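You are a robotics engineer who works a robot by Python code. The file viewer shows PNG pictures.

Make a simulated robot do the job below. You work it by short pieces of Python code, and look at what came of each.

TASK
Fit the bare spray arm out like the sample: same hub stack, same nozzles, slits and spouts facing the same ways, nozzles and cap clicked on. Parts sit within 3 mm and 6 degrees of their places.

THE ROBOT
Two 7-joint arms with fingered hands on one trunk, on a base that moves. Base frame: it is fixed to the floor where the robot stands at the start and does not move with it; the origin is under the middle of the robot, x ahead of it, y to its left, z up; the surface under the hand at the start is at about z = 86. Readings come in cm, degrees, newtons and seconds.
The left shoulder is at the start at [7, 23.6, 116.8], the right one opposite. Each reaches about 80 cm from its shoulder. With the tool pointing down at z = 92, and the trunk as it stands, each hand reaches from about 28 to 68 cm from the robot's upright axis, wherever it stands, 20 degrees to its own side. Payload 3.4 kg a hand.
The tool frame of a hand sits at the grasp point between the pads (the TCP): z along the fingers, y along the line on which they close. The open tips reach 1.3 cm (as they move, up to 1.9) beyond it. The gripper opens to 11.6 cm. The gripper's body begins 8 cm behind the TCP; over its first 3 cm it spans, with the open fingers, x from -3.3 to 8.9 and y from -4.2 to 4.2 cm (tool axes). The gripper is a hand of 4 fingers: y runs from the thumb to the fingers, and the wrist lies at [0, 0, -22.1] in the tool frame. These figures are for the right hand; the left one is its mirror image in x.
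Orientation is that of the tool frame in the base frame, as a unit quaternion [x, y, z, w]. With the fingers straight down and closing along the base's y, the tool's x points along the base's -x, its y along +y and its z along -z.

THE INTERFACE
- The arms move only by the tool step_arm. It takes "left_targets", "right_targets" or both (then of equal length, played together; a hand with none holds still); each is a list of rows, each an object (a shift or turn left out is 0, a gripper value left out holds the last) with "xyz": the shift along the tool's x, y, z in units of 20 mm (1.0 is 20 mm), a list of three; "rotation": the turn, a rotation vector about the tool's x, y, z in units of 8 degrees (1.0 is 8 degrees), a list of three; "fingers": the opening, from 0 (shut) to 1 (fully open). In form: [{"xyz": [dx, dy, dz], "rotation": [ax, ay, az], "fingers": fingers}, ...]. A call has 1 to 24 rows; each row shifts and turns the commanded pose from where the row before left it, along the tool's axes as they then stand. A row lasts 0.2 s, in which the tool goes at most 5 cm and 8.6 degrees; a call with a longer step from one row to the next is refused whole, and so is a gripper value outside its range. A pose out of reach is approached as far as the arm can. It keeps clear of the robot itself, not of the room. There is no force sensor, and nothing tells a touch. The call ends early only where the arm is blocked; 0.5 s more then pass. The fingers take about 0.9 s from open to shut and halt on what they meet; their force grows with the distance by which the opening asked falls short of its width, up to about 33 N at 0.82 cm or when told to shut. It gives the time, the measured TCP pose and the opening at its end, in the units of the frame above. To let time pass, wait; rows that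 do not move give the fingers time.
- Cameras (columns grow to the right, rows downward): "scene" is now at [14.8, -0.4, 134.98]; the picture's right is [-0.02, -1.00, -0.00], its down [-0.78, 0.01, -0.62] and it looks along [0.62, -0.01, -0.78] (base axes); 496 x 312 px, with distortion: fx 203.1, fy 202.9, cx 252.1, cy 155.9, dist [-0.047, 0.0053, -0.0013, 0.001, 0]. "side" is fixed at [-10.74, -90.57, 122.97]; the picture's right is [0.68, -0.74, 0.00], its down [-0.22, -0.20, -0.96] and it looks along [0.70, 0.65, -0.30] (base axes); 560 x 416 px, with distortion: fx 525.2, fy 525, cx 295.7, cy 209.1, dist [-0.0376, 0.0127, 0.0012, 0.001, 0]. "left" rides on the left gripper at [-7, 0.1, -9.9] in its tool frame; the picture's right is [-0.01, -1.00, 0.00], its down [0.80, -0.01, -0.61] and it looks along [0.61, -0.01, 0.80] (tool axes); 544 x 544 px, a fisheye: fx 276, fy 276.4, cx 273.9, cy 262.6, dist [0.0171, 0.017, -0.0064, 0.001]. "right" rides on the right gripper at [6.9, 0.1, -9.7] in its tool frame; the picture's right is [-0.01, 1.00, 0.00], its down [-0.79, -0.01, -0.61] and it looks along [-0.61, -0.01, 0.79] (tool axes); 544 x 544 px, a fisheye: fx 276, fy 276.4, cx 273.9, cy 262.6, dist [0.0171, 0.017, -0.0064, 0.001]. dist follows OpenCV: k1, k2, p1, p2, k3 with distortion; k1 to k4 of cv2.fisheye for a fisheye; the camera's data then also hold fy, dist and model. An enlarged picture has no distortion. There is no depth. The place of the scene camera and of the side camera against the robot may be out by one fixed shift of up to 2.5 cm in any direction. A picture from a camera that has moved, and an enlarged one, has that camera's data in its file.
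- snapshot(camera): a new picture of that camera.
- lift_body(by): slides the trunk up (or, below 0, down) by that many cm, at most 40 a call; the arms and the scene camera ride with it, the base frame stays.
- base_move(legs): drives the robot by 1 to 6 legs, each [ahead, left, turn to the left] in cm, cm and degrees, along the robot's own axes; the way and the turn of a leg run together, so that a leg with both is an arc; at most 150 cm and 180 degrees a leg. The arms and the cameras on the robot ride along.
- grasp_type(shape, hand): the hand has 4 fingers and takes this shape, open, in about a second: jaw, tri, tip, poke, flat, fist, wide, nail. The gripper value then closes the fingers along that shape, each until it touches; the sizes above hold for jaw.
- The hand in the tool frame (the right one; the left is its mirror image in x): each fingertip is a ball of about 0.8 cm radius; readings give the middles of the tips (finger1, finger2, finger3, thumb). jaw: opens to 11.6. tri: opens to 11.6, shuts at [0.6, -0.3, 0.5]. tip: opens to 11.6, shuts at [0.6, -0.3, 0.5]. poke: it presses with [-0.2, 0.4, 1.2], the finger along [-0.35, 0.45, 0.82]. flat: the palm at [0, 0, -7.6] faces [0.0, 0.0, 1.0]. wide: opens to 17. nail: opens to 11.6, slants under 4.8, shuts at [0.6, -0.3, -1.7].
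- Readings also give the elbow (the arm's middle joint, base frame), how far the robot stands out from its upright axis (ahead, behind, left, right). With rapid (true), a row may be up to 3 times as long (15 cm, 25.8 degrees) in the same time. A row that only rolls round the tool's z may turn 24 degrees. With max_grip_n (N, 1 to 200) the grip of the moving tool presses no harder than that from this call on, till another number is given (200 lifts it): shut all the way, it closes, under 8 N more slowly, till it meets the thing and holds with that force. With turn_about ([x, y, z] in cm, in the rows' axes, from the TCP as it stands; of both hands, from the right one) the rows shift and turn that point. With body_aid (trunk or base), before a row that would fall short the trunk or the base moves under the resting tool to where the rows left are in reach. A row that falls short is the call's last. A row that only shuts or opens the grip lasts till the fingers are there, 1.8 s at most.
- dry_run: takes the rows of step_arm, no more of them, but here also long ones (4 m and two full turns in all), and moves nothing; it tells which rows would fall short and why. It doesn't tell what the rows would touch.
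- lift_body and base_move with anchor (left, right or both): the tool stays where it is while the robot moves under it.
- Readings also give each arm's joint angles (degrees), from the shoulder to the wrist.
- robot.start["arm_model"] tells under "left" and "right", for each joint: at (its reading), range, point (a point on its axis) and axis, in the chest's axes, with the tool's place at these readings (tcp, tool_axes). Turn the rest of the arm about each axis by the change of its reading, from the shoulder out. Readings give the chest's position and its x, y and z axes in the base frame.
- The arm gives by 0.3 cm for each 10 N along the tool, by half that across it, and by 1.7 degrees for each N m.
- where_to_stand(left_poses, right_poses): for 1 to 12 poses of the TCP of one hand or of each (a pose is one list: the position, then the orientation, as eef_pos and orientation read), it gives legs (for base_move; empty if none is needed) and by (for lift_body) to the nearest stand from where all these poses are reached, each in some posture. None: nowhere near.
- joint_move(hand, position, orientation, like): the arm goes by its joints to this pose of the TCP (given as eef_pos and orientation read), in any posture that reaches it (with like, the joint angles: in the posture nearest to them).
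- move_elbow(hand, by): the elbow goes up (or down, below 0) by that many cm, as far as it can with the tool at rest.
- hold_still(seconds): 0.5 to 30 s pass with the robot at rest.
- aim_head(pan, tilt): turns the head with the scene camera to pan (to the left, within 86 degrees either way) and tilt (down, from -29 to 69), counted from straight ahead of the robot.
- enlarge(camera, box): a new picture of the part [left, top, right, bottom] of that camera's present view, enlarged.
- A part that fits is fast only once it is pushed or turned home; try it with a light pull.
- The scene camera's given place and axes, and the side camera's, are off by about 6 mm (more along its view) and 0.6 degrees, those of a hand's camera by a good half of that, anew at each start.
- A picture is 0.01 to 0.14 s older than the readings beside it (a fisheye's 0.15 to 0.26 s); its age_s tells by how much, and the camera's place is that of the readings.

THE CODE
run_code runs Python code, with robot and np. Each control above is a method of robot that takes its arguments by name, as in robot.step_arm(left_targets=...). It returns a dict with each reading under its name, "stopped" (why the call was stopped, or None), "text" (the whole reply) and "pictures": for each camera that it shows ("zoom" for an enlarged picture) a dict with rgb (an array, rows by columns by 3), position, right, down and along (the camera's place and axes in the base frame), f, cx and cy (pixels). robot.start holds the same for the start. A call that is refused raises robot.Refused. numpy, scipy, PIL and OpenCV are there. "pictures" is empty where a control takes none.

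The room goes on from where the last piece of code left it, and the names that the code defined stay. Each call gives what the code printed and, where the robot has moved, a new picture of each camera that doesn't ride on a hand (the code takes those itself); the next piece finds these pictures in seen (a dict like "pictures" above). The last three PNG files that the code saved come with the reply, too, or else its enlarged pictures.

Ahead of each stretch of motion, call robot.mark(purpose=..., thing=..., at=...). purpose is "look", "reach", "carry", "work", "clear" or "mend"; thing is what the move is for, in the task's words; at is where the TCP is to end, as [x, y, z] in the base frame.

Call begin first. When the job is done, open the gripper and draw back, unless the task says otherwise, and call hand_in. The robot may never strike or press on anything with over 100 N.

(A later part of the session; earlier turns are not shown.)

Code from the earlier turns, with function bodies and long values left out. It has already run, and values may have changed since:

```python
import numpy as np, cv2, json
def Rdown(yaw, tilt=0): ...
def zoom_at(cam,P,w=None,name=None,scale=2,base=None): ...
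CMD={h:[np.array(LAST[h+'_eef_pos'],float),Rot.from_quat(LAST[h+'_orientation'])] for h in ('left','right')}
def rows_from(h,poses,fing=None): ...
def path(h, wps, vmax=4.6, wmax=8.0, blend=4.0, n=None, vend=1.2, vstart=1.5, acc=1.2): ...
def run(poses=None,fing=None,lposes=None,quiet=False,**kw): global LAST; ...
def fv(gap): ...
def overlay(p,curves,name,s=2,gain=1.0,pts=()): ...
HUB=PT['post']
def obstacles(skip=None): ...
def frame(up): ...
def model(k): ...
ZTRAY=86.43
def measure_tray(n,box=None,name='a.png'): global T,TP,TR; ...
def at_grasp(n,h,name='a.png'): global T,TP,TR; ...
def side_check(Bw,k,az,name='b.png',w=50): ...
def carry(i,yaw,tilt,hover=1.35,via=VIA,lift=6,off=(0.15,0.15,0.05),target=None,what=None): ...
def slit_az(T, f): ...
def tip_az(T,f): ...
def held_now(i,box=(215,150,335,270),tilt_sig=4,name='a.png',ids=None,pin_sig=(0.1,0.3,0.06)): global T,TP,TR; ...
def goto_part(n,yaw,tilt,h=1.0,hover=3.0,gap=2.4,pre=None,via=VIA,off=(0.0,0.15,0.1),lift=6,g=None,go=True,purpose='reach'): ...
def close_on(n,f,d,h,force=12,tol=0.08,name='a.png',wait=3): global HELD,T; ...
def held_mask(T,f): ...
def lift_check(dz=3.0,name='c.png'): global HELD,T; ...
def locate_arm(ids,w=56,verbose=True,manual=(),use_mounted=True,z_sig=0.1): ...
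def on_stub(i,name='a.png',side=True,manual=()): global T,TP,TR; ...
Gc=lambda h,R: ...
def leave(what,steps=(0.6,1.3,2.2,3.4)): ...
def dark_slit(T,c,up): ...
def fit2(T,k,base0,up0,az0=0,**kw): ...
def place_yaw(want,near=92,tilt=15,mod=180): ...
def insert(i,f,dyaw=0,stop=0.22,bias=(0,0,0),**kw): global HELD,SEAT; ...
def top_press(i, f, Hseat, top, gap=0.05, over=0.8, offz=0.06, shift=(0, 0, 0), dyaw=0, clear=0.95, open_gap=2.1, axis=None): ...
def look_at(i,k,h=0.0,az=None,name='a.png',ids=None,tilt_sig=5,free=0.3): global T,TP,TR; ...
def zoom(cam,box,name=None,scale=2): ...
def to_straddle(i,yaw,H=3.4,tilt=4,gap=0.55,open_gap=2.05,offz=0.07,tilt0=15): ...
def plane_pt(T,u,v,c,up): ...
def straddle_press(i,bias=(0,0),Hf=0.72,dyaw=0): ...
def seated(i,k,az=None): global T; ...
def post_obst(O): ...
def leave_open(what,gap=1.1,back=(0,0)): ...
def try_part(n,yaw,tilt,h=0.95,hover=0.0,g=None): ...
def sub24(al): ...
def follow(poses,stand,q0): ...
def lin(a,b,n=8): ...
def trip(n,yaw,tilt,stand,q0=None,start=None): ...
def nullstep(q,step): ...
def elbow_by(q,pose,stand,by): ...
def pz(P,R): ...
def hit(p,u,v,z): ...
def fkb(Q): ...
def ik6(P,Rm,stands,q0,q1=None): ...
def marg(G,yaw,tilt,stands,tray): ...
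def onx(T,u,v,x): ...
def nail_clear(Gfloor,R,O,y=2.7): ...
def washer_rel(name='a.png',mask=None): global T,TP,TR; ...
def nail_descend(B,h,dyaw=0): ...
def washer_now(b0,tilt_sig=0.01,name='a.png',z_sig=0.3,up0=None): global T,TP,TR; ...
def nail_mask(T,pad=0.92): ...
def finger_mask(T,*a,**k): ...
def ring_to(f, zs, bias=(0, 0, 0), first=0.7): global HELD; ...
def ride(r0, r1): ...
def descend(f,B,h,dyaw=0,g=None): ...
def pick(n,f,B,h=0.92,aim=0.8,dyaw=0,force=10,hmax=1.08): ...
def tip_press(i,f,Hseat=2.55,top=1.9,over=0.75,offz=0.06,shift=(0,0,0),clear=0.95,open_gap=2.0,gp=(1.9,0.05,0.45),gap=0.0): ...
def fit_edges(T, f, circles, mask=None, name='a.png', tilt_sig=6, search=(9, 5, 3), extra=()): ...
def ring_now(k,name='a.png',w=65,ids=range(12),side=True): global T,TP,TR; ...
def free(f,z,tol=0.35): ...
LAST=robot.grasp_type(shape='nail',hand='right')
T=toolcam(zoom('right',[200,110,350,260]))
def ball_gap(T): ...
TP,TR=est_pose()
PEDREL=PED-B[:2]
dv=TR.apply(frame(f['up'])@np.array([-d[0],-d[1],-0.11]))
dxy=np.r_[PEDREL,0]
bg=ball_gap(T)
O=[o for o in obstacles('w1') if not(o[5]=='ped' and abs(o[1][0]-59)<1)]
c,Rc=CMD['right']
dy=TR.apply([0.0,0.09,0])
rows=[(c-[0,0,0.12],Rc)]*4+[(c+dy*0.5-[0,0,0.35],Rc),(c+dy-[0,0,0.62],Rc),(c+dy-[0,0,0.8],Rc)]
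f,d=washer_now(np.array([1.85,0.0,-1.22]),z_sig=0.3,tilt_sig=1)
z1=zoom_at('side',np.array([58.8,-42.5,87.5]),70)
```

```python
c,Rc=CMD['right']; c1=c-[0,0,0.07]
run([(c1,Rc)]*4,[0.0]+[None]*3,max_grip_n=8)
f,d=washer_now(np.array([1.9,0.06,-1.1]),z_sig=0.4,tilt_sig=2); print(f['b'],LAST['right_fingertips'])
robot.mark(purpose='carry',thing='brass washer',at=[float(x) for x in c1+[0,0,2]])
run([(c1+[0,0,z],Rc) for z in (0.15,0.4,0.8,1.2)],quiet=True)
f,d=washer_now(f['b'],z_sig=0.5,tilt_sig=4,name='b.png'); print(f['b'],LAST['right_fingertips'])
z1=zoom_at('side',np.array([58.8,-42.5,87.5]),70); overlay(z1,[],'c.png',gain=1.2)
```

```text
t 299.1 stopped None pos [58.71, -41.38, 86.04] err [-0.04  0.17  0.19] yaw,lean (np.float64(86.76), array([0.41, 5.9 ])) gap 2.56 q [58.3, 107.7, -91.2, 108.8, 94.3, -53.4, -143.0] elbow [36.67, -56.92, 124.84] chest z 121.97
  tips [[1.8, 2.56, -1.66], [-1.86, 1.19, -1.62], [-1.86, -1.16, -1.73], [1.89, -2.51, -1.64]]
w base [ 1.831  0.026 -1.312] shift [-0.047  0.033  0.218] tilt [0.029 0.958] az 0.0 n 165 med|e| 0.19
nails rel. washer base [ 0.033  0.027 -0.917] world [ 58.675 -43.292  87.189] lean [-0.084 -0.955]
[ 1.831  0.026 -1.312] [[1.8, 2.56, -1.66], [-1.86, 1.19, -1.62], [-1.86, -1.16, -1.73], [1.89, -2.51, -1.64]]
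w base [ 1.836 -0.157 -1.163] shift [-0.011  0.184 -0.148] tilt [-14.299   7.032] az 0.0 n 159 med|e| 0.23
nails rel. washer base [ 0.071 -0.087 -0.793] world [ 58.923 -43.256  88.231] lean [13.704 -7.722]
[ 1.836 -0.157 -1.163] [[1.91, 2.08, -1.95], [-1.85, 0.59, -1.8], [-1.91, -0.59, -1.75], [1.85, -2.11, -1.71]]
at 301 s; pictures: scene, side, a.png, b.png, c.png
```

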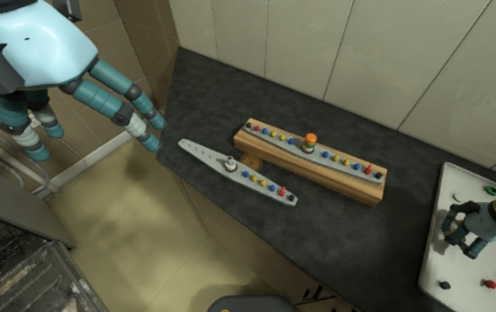

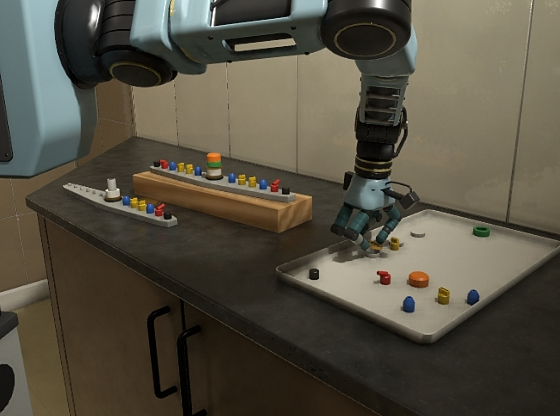

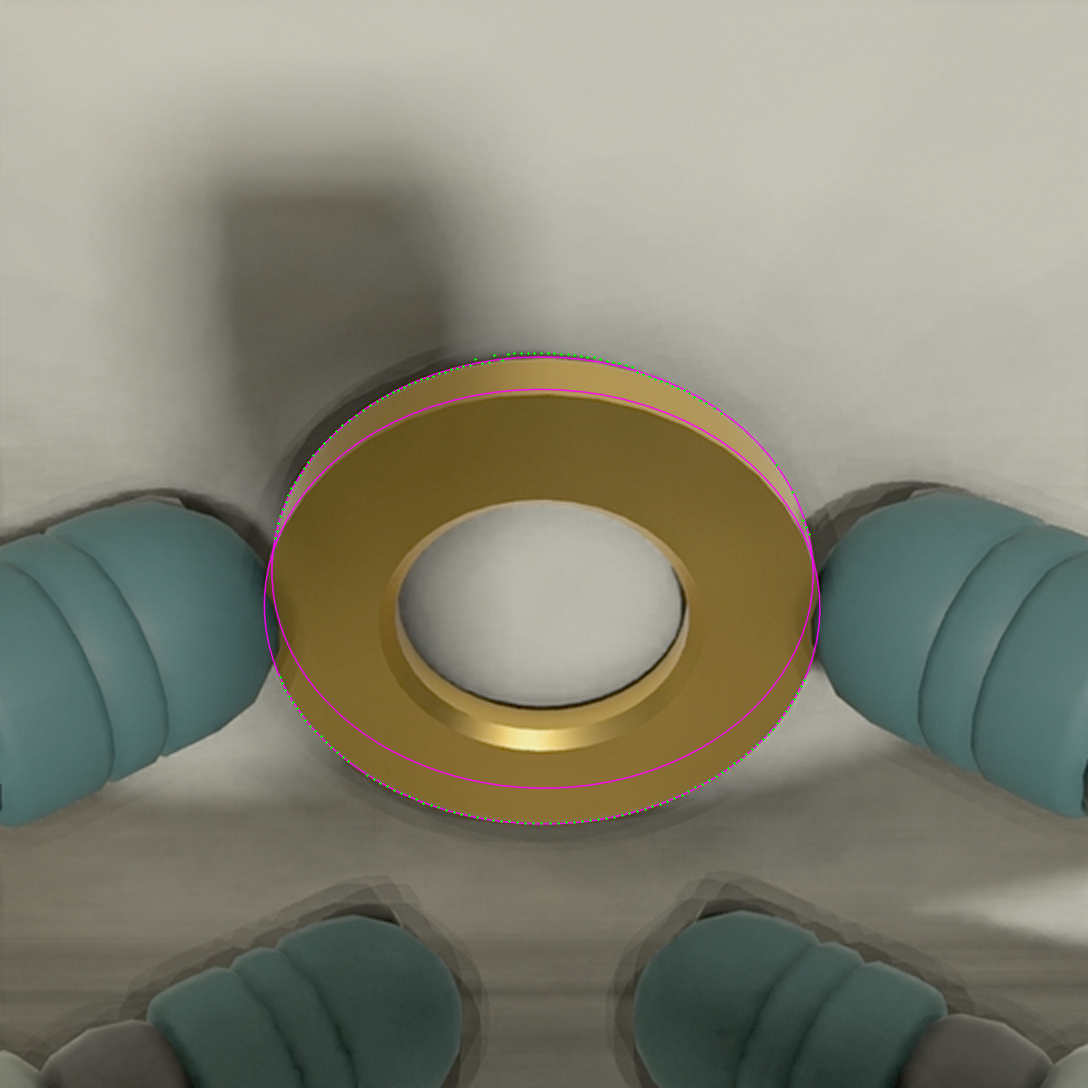

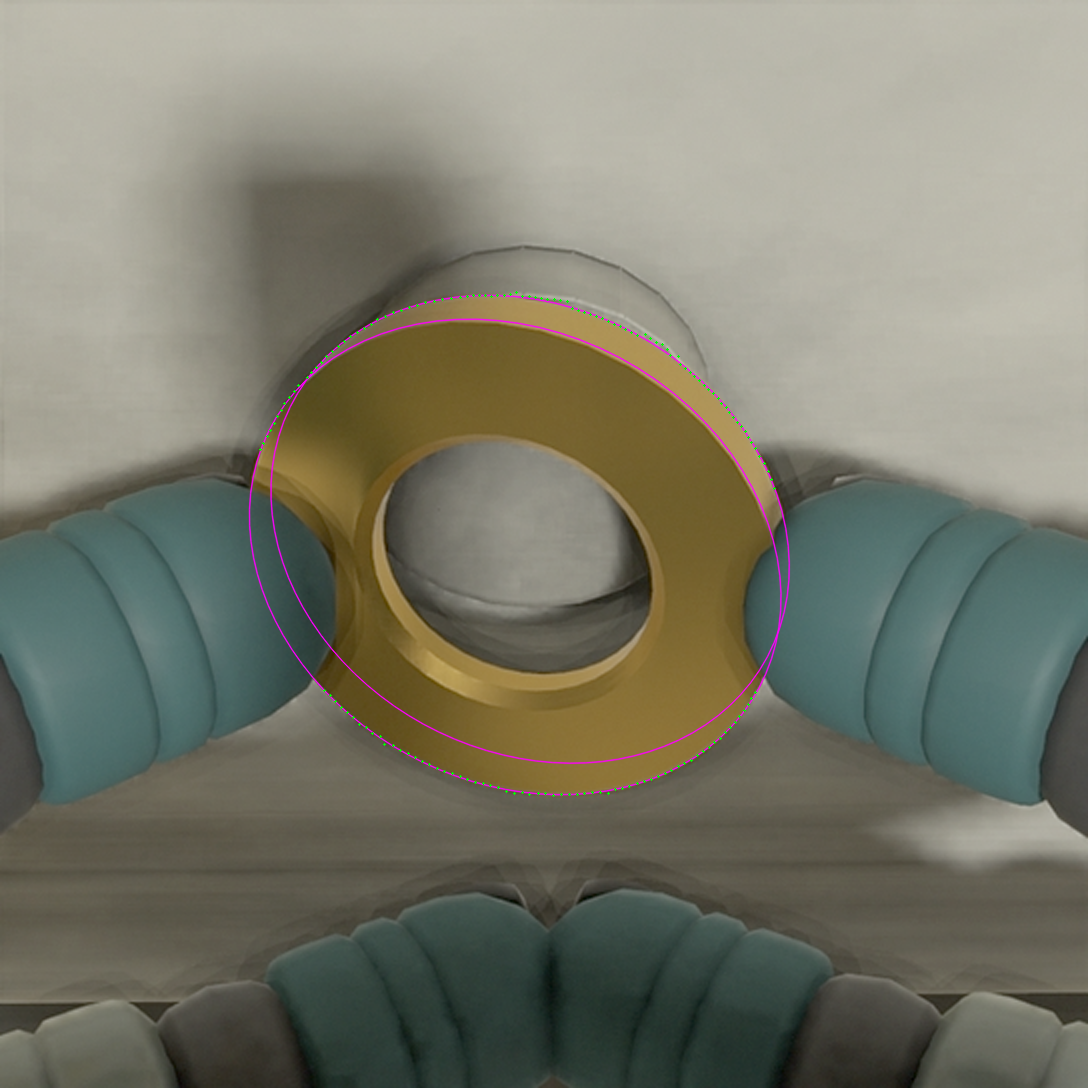

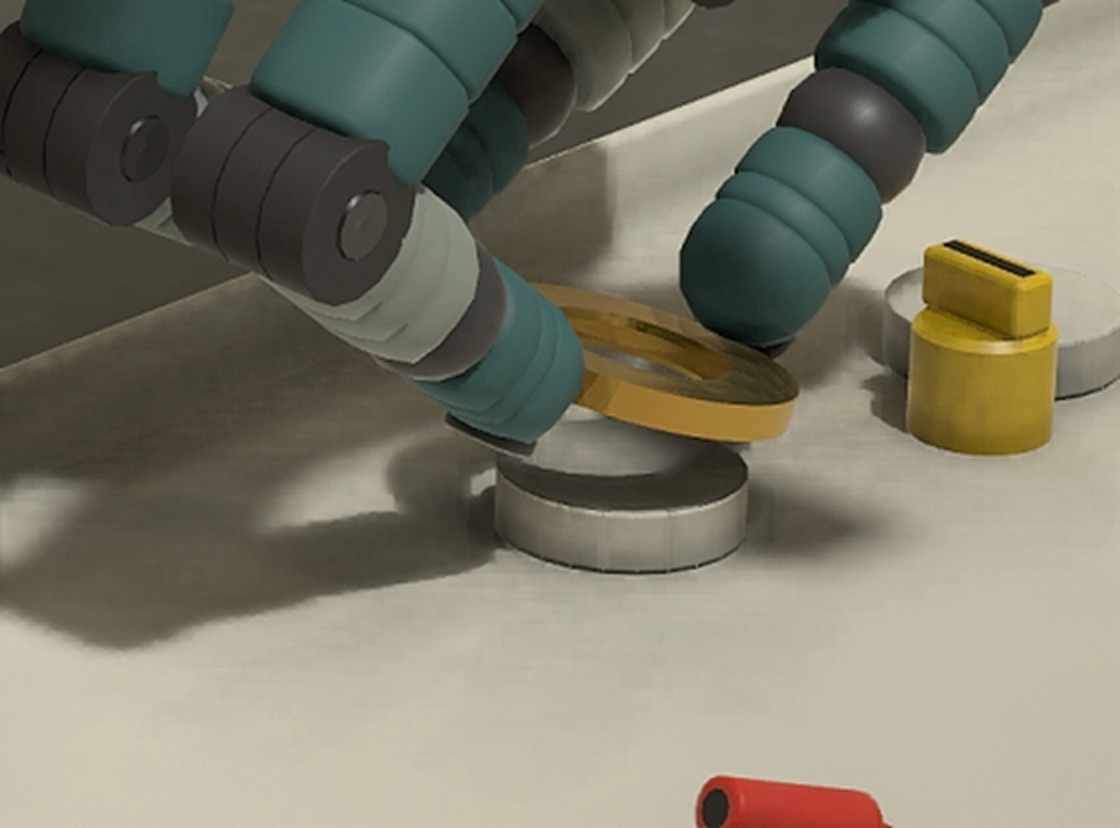

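```python
c,Rc=CMD['right']; dx=np.array([-0.12,0.03,0])
robot.mark(purpose='mend',thing='brass washer, set back on the pedestal and gripped anew',at=[float(x) for x in c+dx-[0,0,0.8]])
run([(c+dx*s-[0,0,z],Rc) for s,z in ((0.6,0.35),(1,0.65),(1,0.8),(1,0.8),(1,0.8))],[None,None,None,fv(4.2),None])
f,d=washer_now(np.array([1.9,-0.05,-0.7]),z_sig=0.3,tilt_sig=2); print(f['b'])
z1=zoom_at('side',np.array([58.8,-42.5,87.5]),70); overlay(z1,[],'c.png',gain=1.2)
```

```text
t 302.6 stopped None pos [58.74, -41.18, 86.51] err [0.11 0.34 0.26] yaw,lean (np.float64(86.76), array([0.41, 5.9 ])) gap 4.19 q [58.1, 108.4, -90.6, 109.6, 94.4, -53.8, -142.8] elbow [36.07, -56.51, 125.2] chest z 121.97
  tips [[1.96, 2.66, -1.45], [-1.87, 2.72, -1.53], [-1.88, -2.56, -1.51], [1.98, -2.68, -1.48]]
w base [ 1.856 -0.144 -0.901] shift [-0.024  0.094  0.205] tilt [-0.034  0.773] az -0.0 n 177 med|e| 0.17
nails rel. washer base [ 0.044 -0.144 -0.506] world [ 58.73  -43.104  87.158] lean [-0.011 -0.774]
[ 1.856 -0.144 -0.901]
at 303 s; pictures: scene, side, a.png, c.png
```

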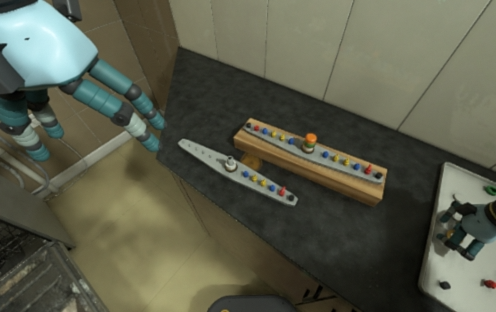

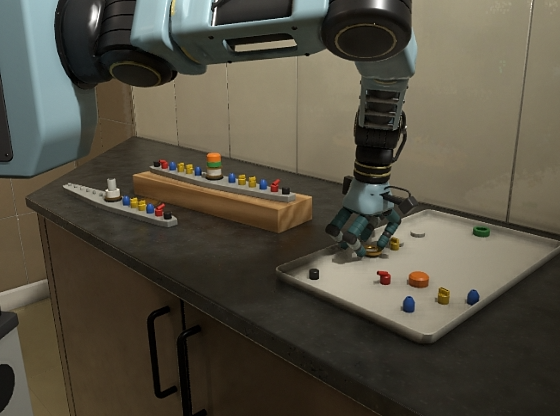

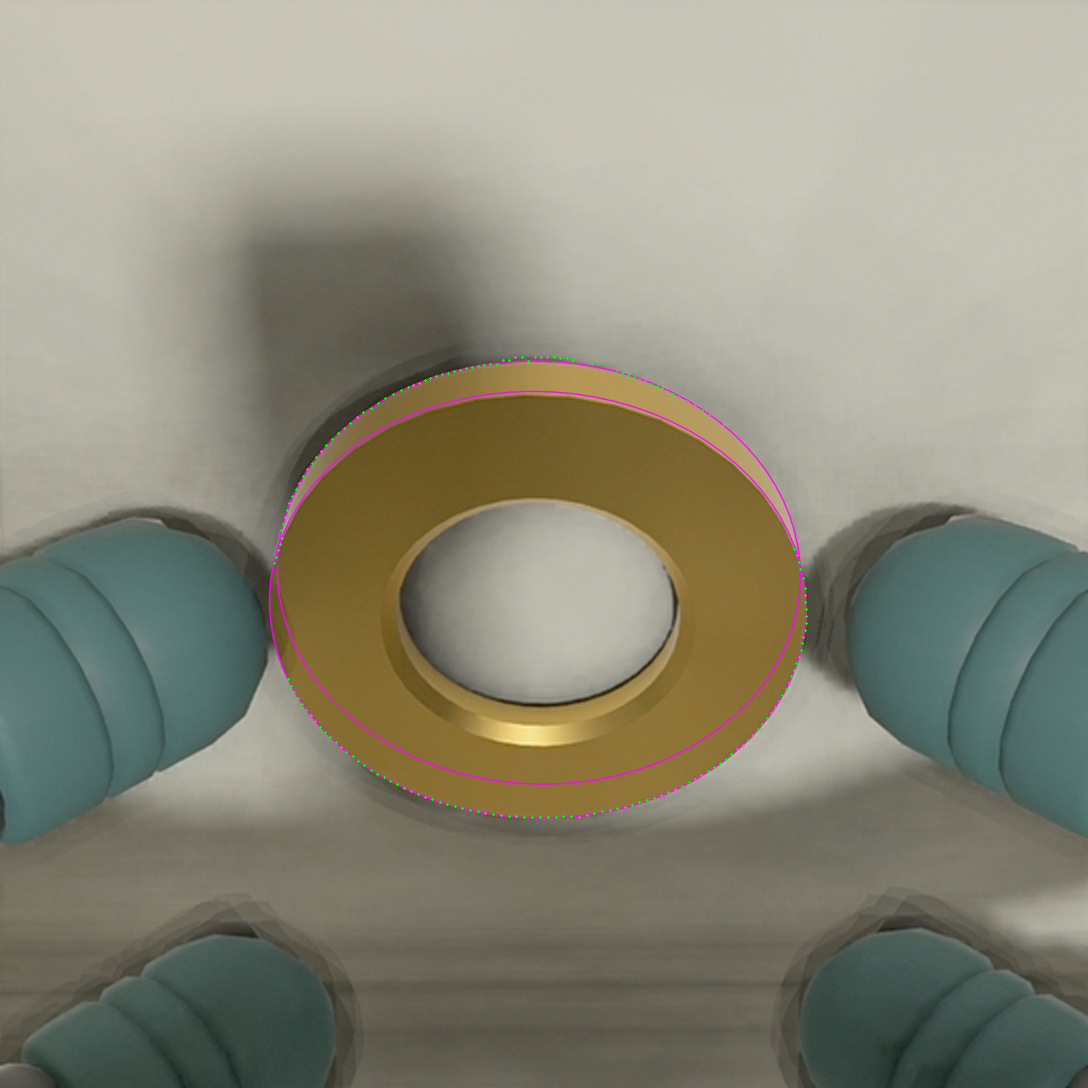

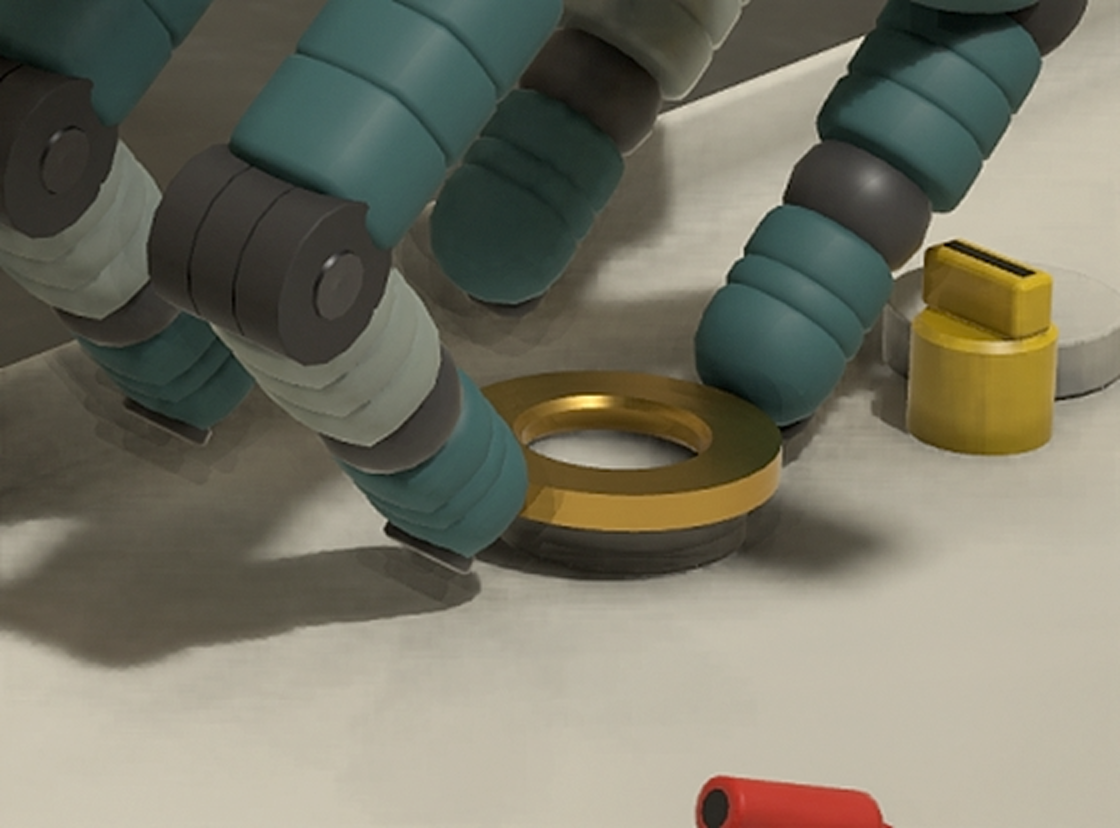

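```python
c,Rc=CMD['right']; dv=TR.apply(frame(f['up'])@np.array([-d[0]+0.03,-d[1]+0.0,0.24])); print(dv)
dv=TR.apply([f['b'][0]-1.9+0.0,f['b'][1]-0.02,0]); dv[2]=0.24; print(dv)
run([(c+dv,Rc)],quiet=True)
run([(c+dv,Rc)]*5,[0.0]+[None]*4,max_grip_n=5)
f,d=washer_now(np.array([1.92,0.05,-0.66]),z_sig=0.3,tilt_sig=2); print(f['b'],'ball gap',ball_gap(T))
z1=zoom_at('side',np.array([58.8,-42.5,87.5]),60); overlay(z1,[],'c.png',gain=1.3)
```

```text
[0.145 0.003 0.24 ]
[0.166 0.035 0.24 ]
t 305.4 stopped None pos [58.92, -41.23, 86.71] err [0.13 0.26 0.22] yaw,lean (np.float64(86.76), array([0.41, 5.74])) gap 1.48 q [58.3, 108.3, -90.1, 109.4, 94.6, -54.4, -142.9] elbow [36.45, -56.62, 125.03] chest z 121.97
  tips [[1.85, 2.02, -1.68], [-1.94, 0.73, -1.83], [-1.94, -0.59, -1.77], [1.85, -1.85, -1.75]]
w base [ 1.941  0.024 -0.636] shift [ 0.018  0.026 -0.026] tilt [-0.19   0.395] az 0.0 n 116 med|e| 0.11
nails rel. washer base [-0.016  0.023 -0.233] world [ 58.792 -43.173  87.201] lean [ 0.167 -0.406]
[ 1.941  0.024 -0.636] ball gap 2.362369401733853
at 305 s; pictures: scene, side, a.png, c.png
```

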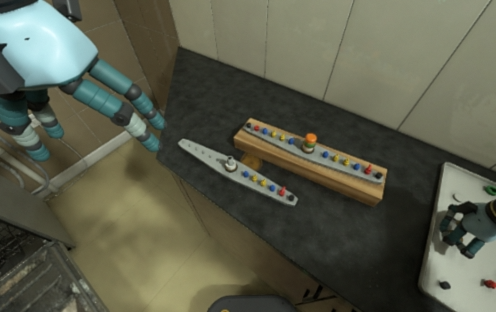

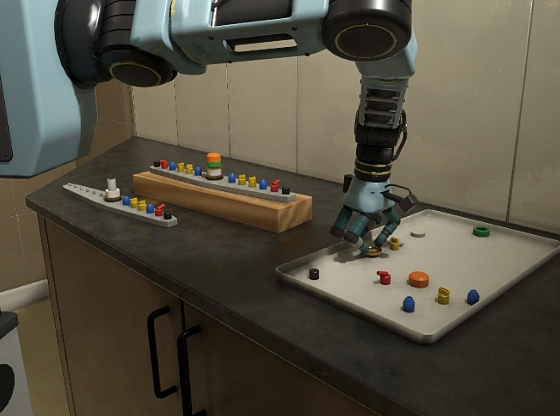

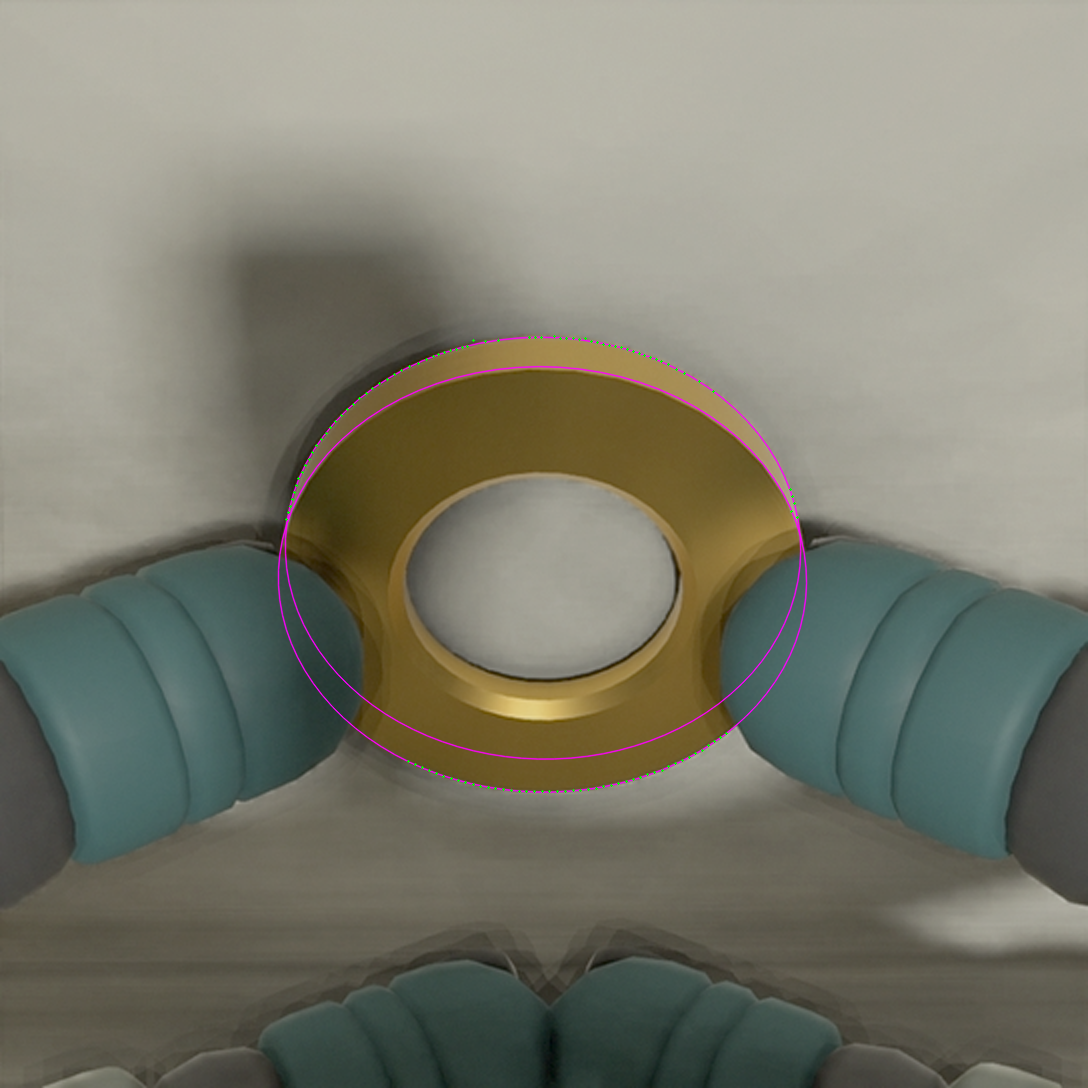

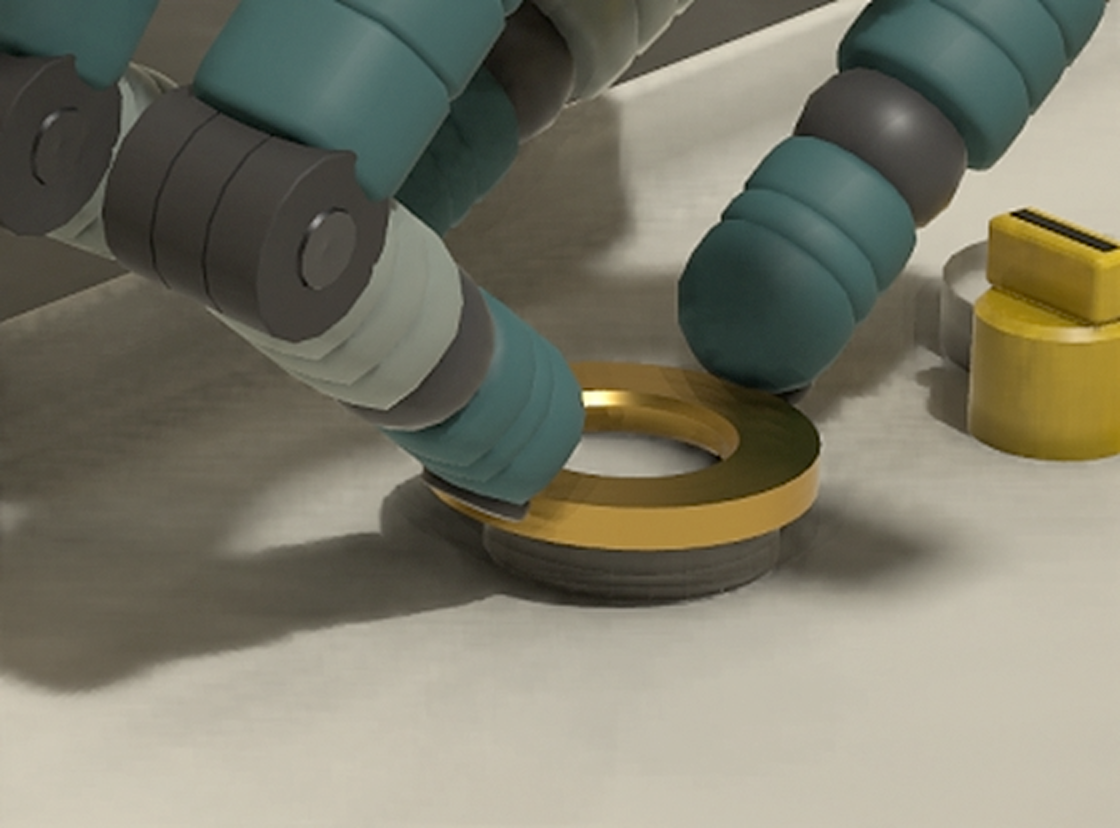

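```python
c,Rc=CMD['right']; R1=Rdown(25,6); bt=np.array([1.94,0.03,-0.6])
goal=HUB+[0,0,1.3]-R1.apply(bt)-np.array([0.15,0.15,0.1])
robot.mark(purpose='carry',thing='brass washer',at=[float(x) for x in goal])
run([(c+[0,0,z],Rc) for z in (0.15,0.5,1.1,1.7,2.0)],quiet=True)
f,d=washer_now(np.array([1.94,0.03,-0.61]),z_sig=0.5,tilt_sig=4); bg=ball_gap(T); print(f['b'],'ball gap',bg)
wps=[(np.array([57.0,-39.5,90.6]),Rdown(82,6)),(np.array([49,-22,91.6]),Rdown(50,6)),(np.array([45.7,-3,93.4]),Rdown(30,6)),(goal+[0,-3,0.35],R1),(goal,R1)]
pp=path('right',wps,vmax=3.9,vstart=0.7,vend=0.4,acc=0.55,blend=6); print(len(pp),goal)
r=robot.dry_run(right_targets=rows_from('right',pp[:24])); print(r['text'][:300])
if f['err']<0.5 and f['b'][2]<-0.56 and 2.25<bg<2.46 and len(pp)<=24 and 'every row' in r['text']:
    run(pp); HELD=dict(f,n='w1',h=0.2)
    f=ring_now('w',name='b.png',side=False); print(f['b'],ball_gap(T))
```

```text
w base [ 1.821  0.014 -0.588] shift [-0.121  0.016 -0.009] tilt [-0.142 -5.266] az -0.0 n 111 med|e| 0.23
nails rel. washer base [ 0.138  0.012 -0.209] world [ 58.786 -43.076  89.083] lean [0.438 5.243]
[ 1.821  0.014 -0.588] ball gap 2.3525242996975995
22 [45.745 17.95  93.106]
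every row is in reach
right fingertips at the last pose, as now bent (base frame): [[43.0, 19.1, 94.7], [47.0, 19.5, 95.2], [47.5, 18.3, 95.2], [44.7, 15.5, 94.7]]
t 312.5 stopped None pos [45.68, 18.23, 93.17] err [-0.06  0.28  0.06] yaw,lean (np.float64(25.1), array([5.42, 2.5 ])) gap 1.4 q [75.2, -1.7, -80.1, 60.8, 66.3, -89.5, -18.6] elbow [44.14, -13.68, 115.39] chest z 121.99
  tips [[1.85, 2.02, -1.68], [-1.94, 0.73, -1.83], [-1.94, -0.59, -1.77], [1.85, -1.85, -1.75]]
marks [(0, 0.88, 0.3), (1, 0.92, 0.29), (2, 0.93, 0.3), (3, 0.94, 0.28), (4, 0.95, 0.25), (5, 0.94, 0.24), (6, 'b', 0.46)] used [(0, 0.002), (1, 0.002), (2, 0.004), (3, 0.001), (4, 0.002), (5, 0.002), (6, 0.012)] dpose [ 0.144  0.004 -0.057  0.141  0.035  0.107]
w base [ 1.923  0.011 -0.6  ] shift [ 0.103  0.003 -0.008] tilt [0.054 4.947] az 0.0 n 118 med|e| 0.13
base - post top [-0.023  0.111  1.244] lean [ 0.251 -0.02 ] TP-CMD [0.107 0.266 0.041]
[ 1.923  0.011 -0.6  ] 2.310781418131354
at 313 s; pictures: scene, side, a.png, b.png
```

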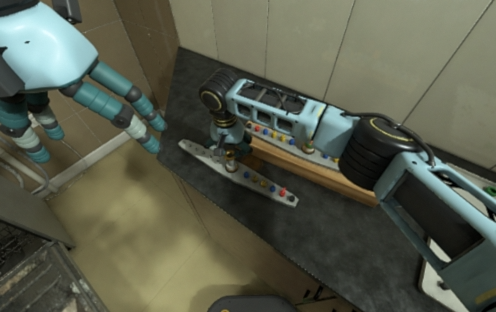

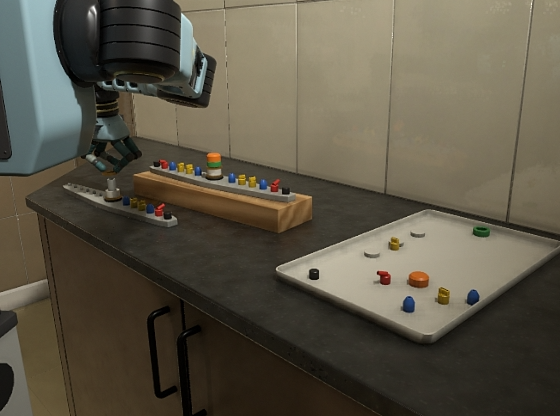

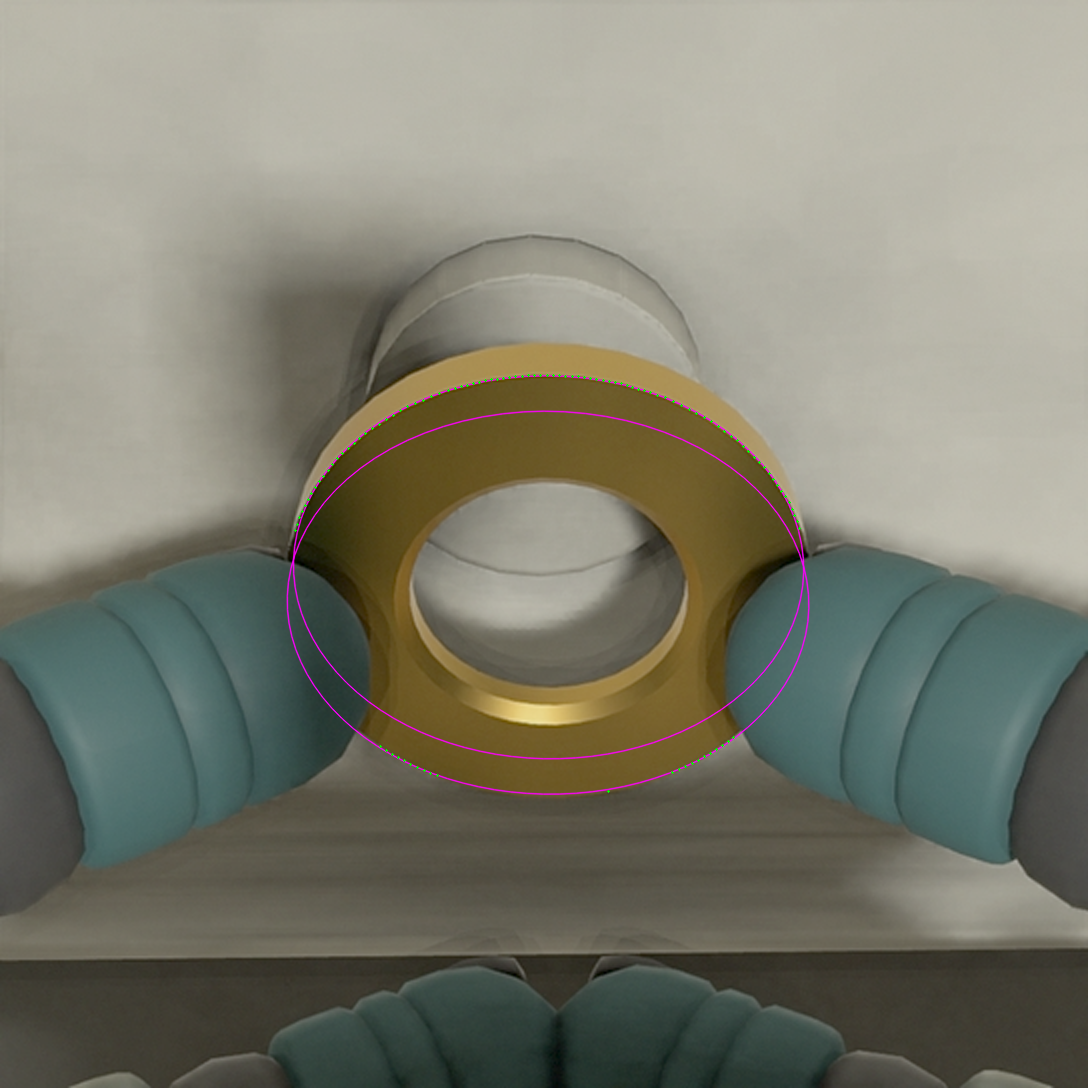

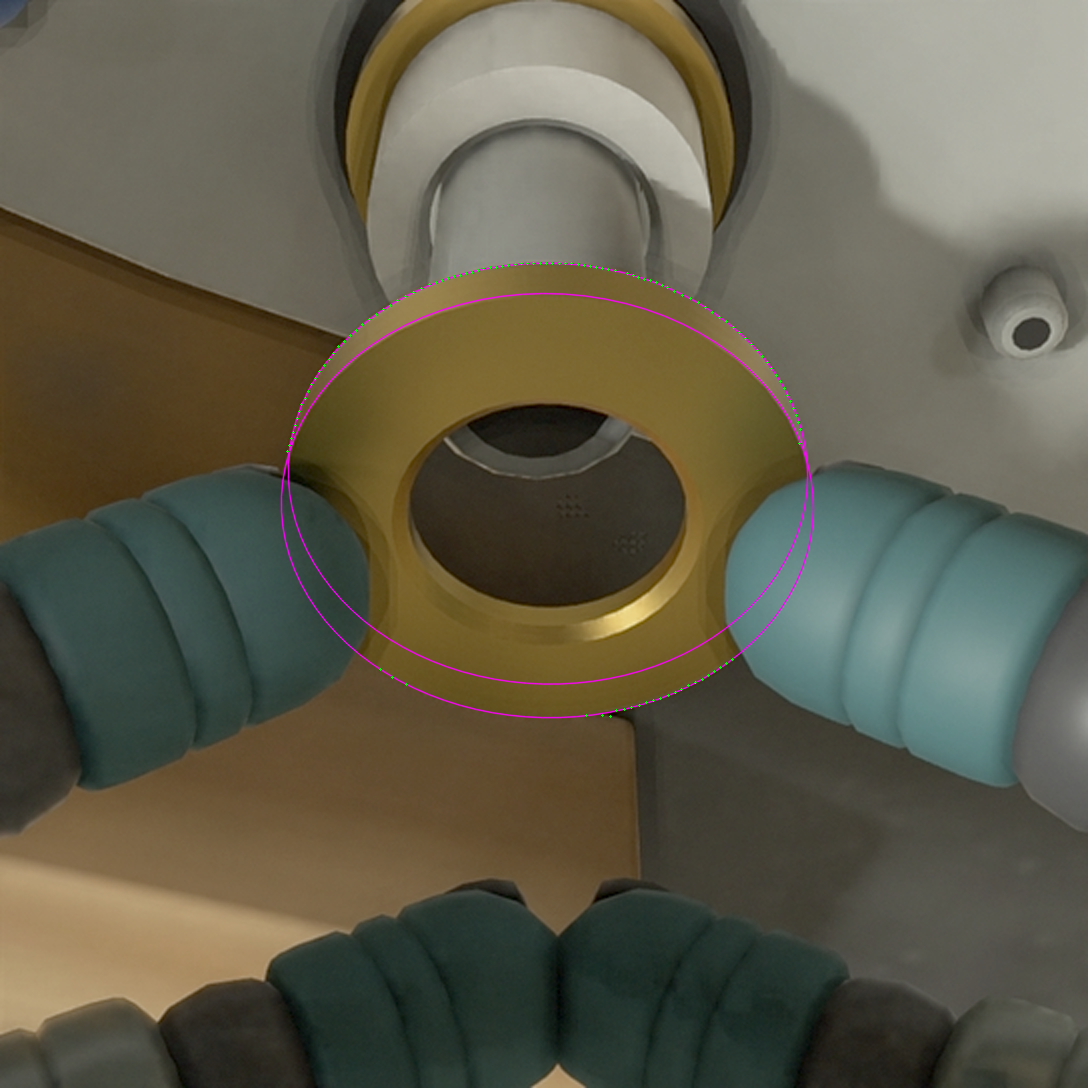

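```python
robot.mark(purpose='work',thing='brass washer, threaded on the post',at=[float(x) for x in CMD['right'][0]-[0,0,3.6]])
ring_to(f,[0.75,0.35,0.05,-0.25,-0.55])
f=ring_now('w',name='a.png',side=False); print(f['b'])
if free(f,-0.55):
    ring_to(f,[-0.95,-1.45,-1.9,-2.2,-2.38])
    f=ring_now('w',name='c.png'); print(f['b'])
```

```text
t 314.0 stopped None pos [45.81, 17.91, 91.47] err [0.04 0.07 0.16] yaw,lean (np.float64(25.1), array([5.42, 2.5 ])) gap 1.37 q [73.5, -1.6, -80.9, 60.1, 65.2, -87.8, -18.9] elbow [43.97, -13.78, 114.83] chest z 121.99
  tips [[1.85, 2.02, -1.68], [-1.94, 0.73, -1.83], [-1.94, -0.59, -1.77], [1.85, -1.85, -1.75]]
no slit seen
no slit seen
marks [(0, 0.81, 0.36), (1, 1.31, 0.28), (2, 2.12, 0.26), (3, 0.94, 0.28), (4, 0.96, 0.26), (5, 0.96, 0.27), (6, 'b', 0.65), (7, 'y', 0.36), (8, 'y', 0.39)] used [(0, 0.001), (3, 0.004), (4, 0.003), (5, 0.002), (6, 0.007), (7, 0.005), (8, 0.006)] dpose [0.094 0.064 0.004 0.215 0.051 0.211]
w base [ 1.92   0.016 -0.594] shift [-0.004 -0.005 -0.006] tilt [0.068 0.064] az 0.0 n 135 med|e| 0.13
base - post top [ 0.052 -0.029 -0.397] lean [0.155 0.096] TP-CMD [0.157 0.227 0.2  ]
[ 1.92   0.016 -0.594]
t 315.3 stopped None pos [45.85, 18.02, 89.47] err [0.13 0.15 0.14] yaw,lean (np.float64(25.1), array([5.45, 2.38])) gap 1.37 q [71.7, -2.3, -81.8, 58.3, 64.0, -85.7, -19.5] elbow [43.61, -13.66, 114.04] chest z 121.99
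  tips [[1.85, 2.02, -1.68], [-1.94, 0.73, -1.83], [-1.94, -0.59, -1.77], [1.85, -1.85, -1.75]]
no slit seen
no slit seen
marks [(0, 0.78, 0.38), (1, 0.9, 0.3), (2, 0.71, 0.58), (3, 2.2, 0.69), (6, 'b', 0.64), (7, 'y', 0.33), (8, 'y', 0.38)] used [(1, 0.0), (6, 0.008), (7, 0.007), (8, 0.008)] dpose [0.032 0.017 0.01  0.106 0.037 0.165]
w base [ 1.917  0.026 -0.586] shift [-0.003 -0.01  -0.007] tilt [ 0.12  -0.004] az 0.0 n 107 med|e| 0.16
base - post top [-0.003 -0.03  -2.42 ] lean [0.182 0.185] TP-CMD [0.154 0.188 0.164]
[ 1.917  0.026 -0.586]
at 315 s; pictures: scene, side, a.png, c.png, b.png
```

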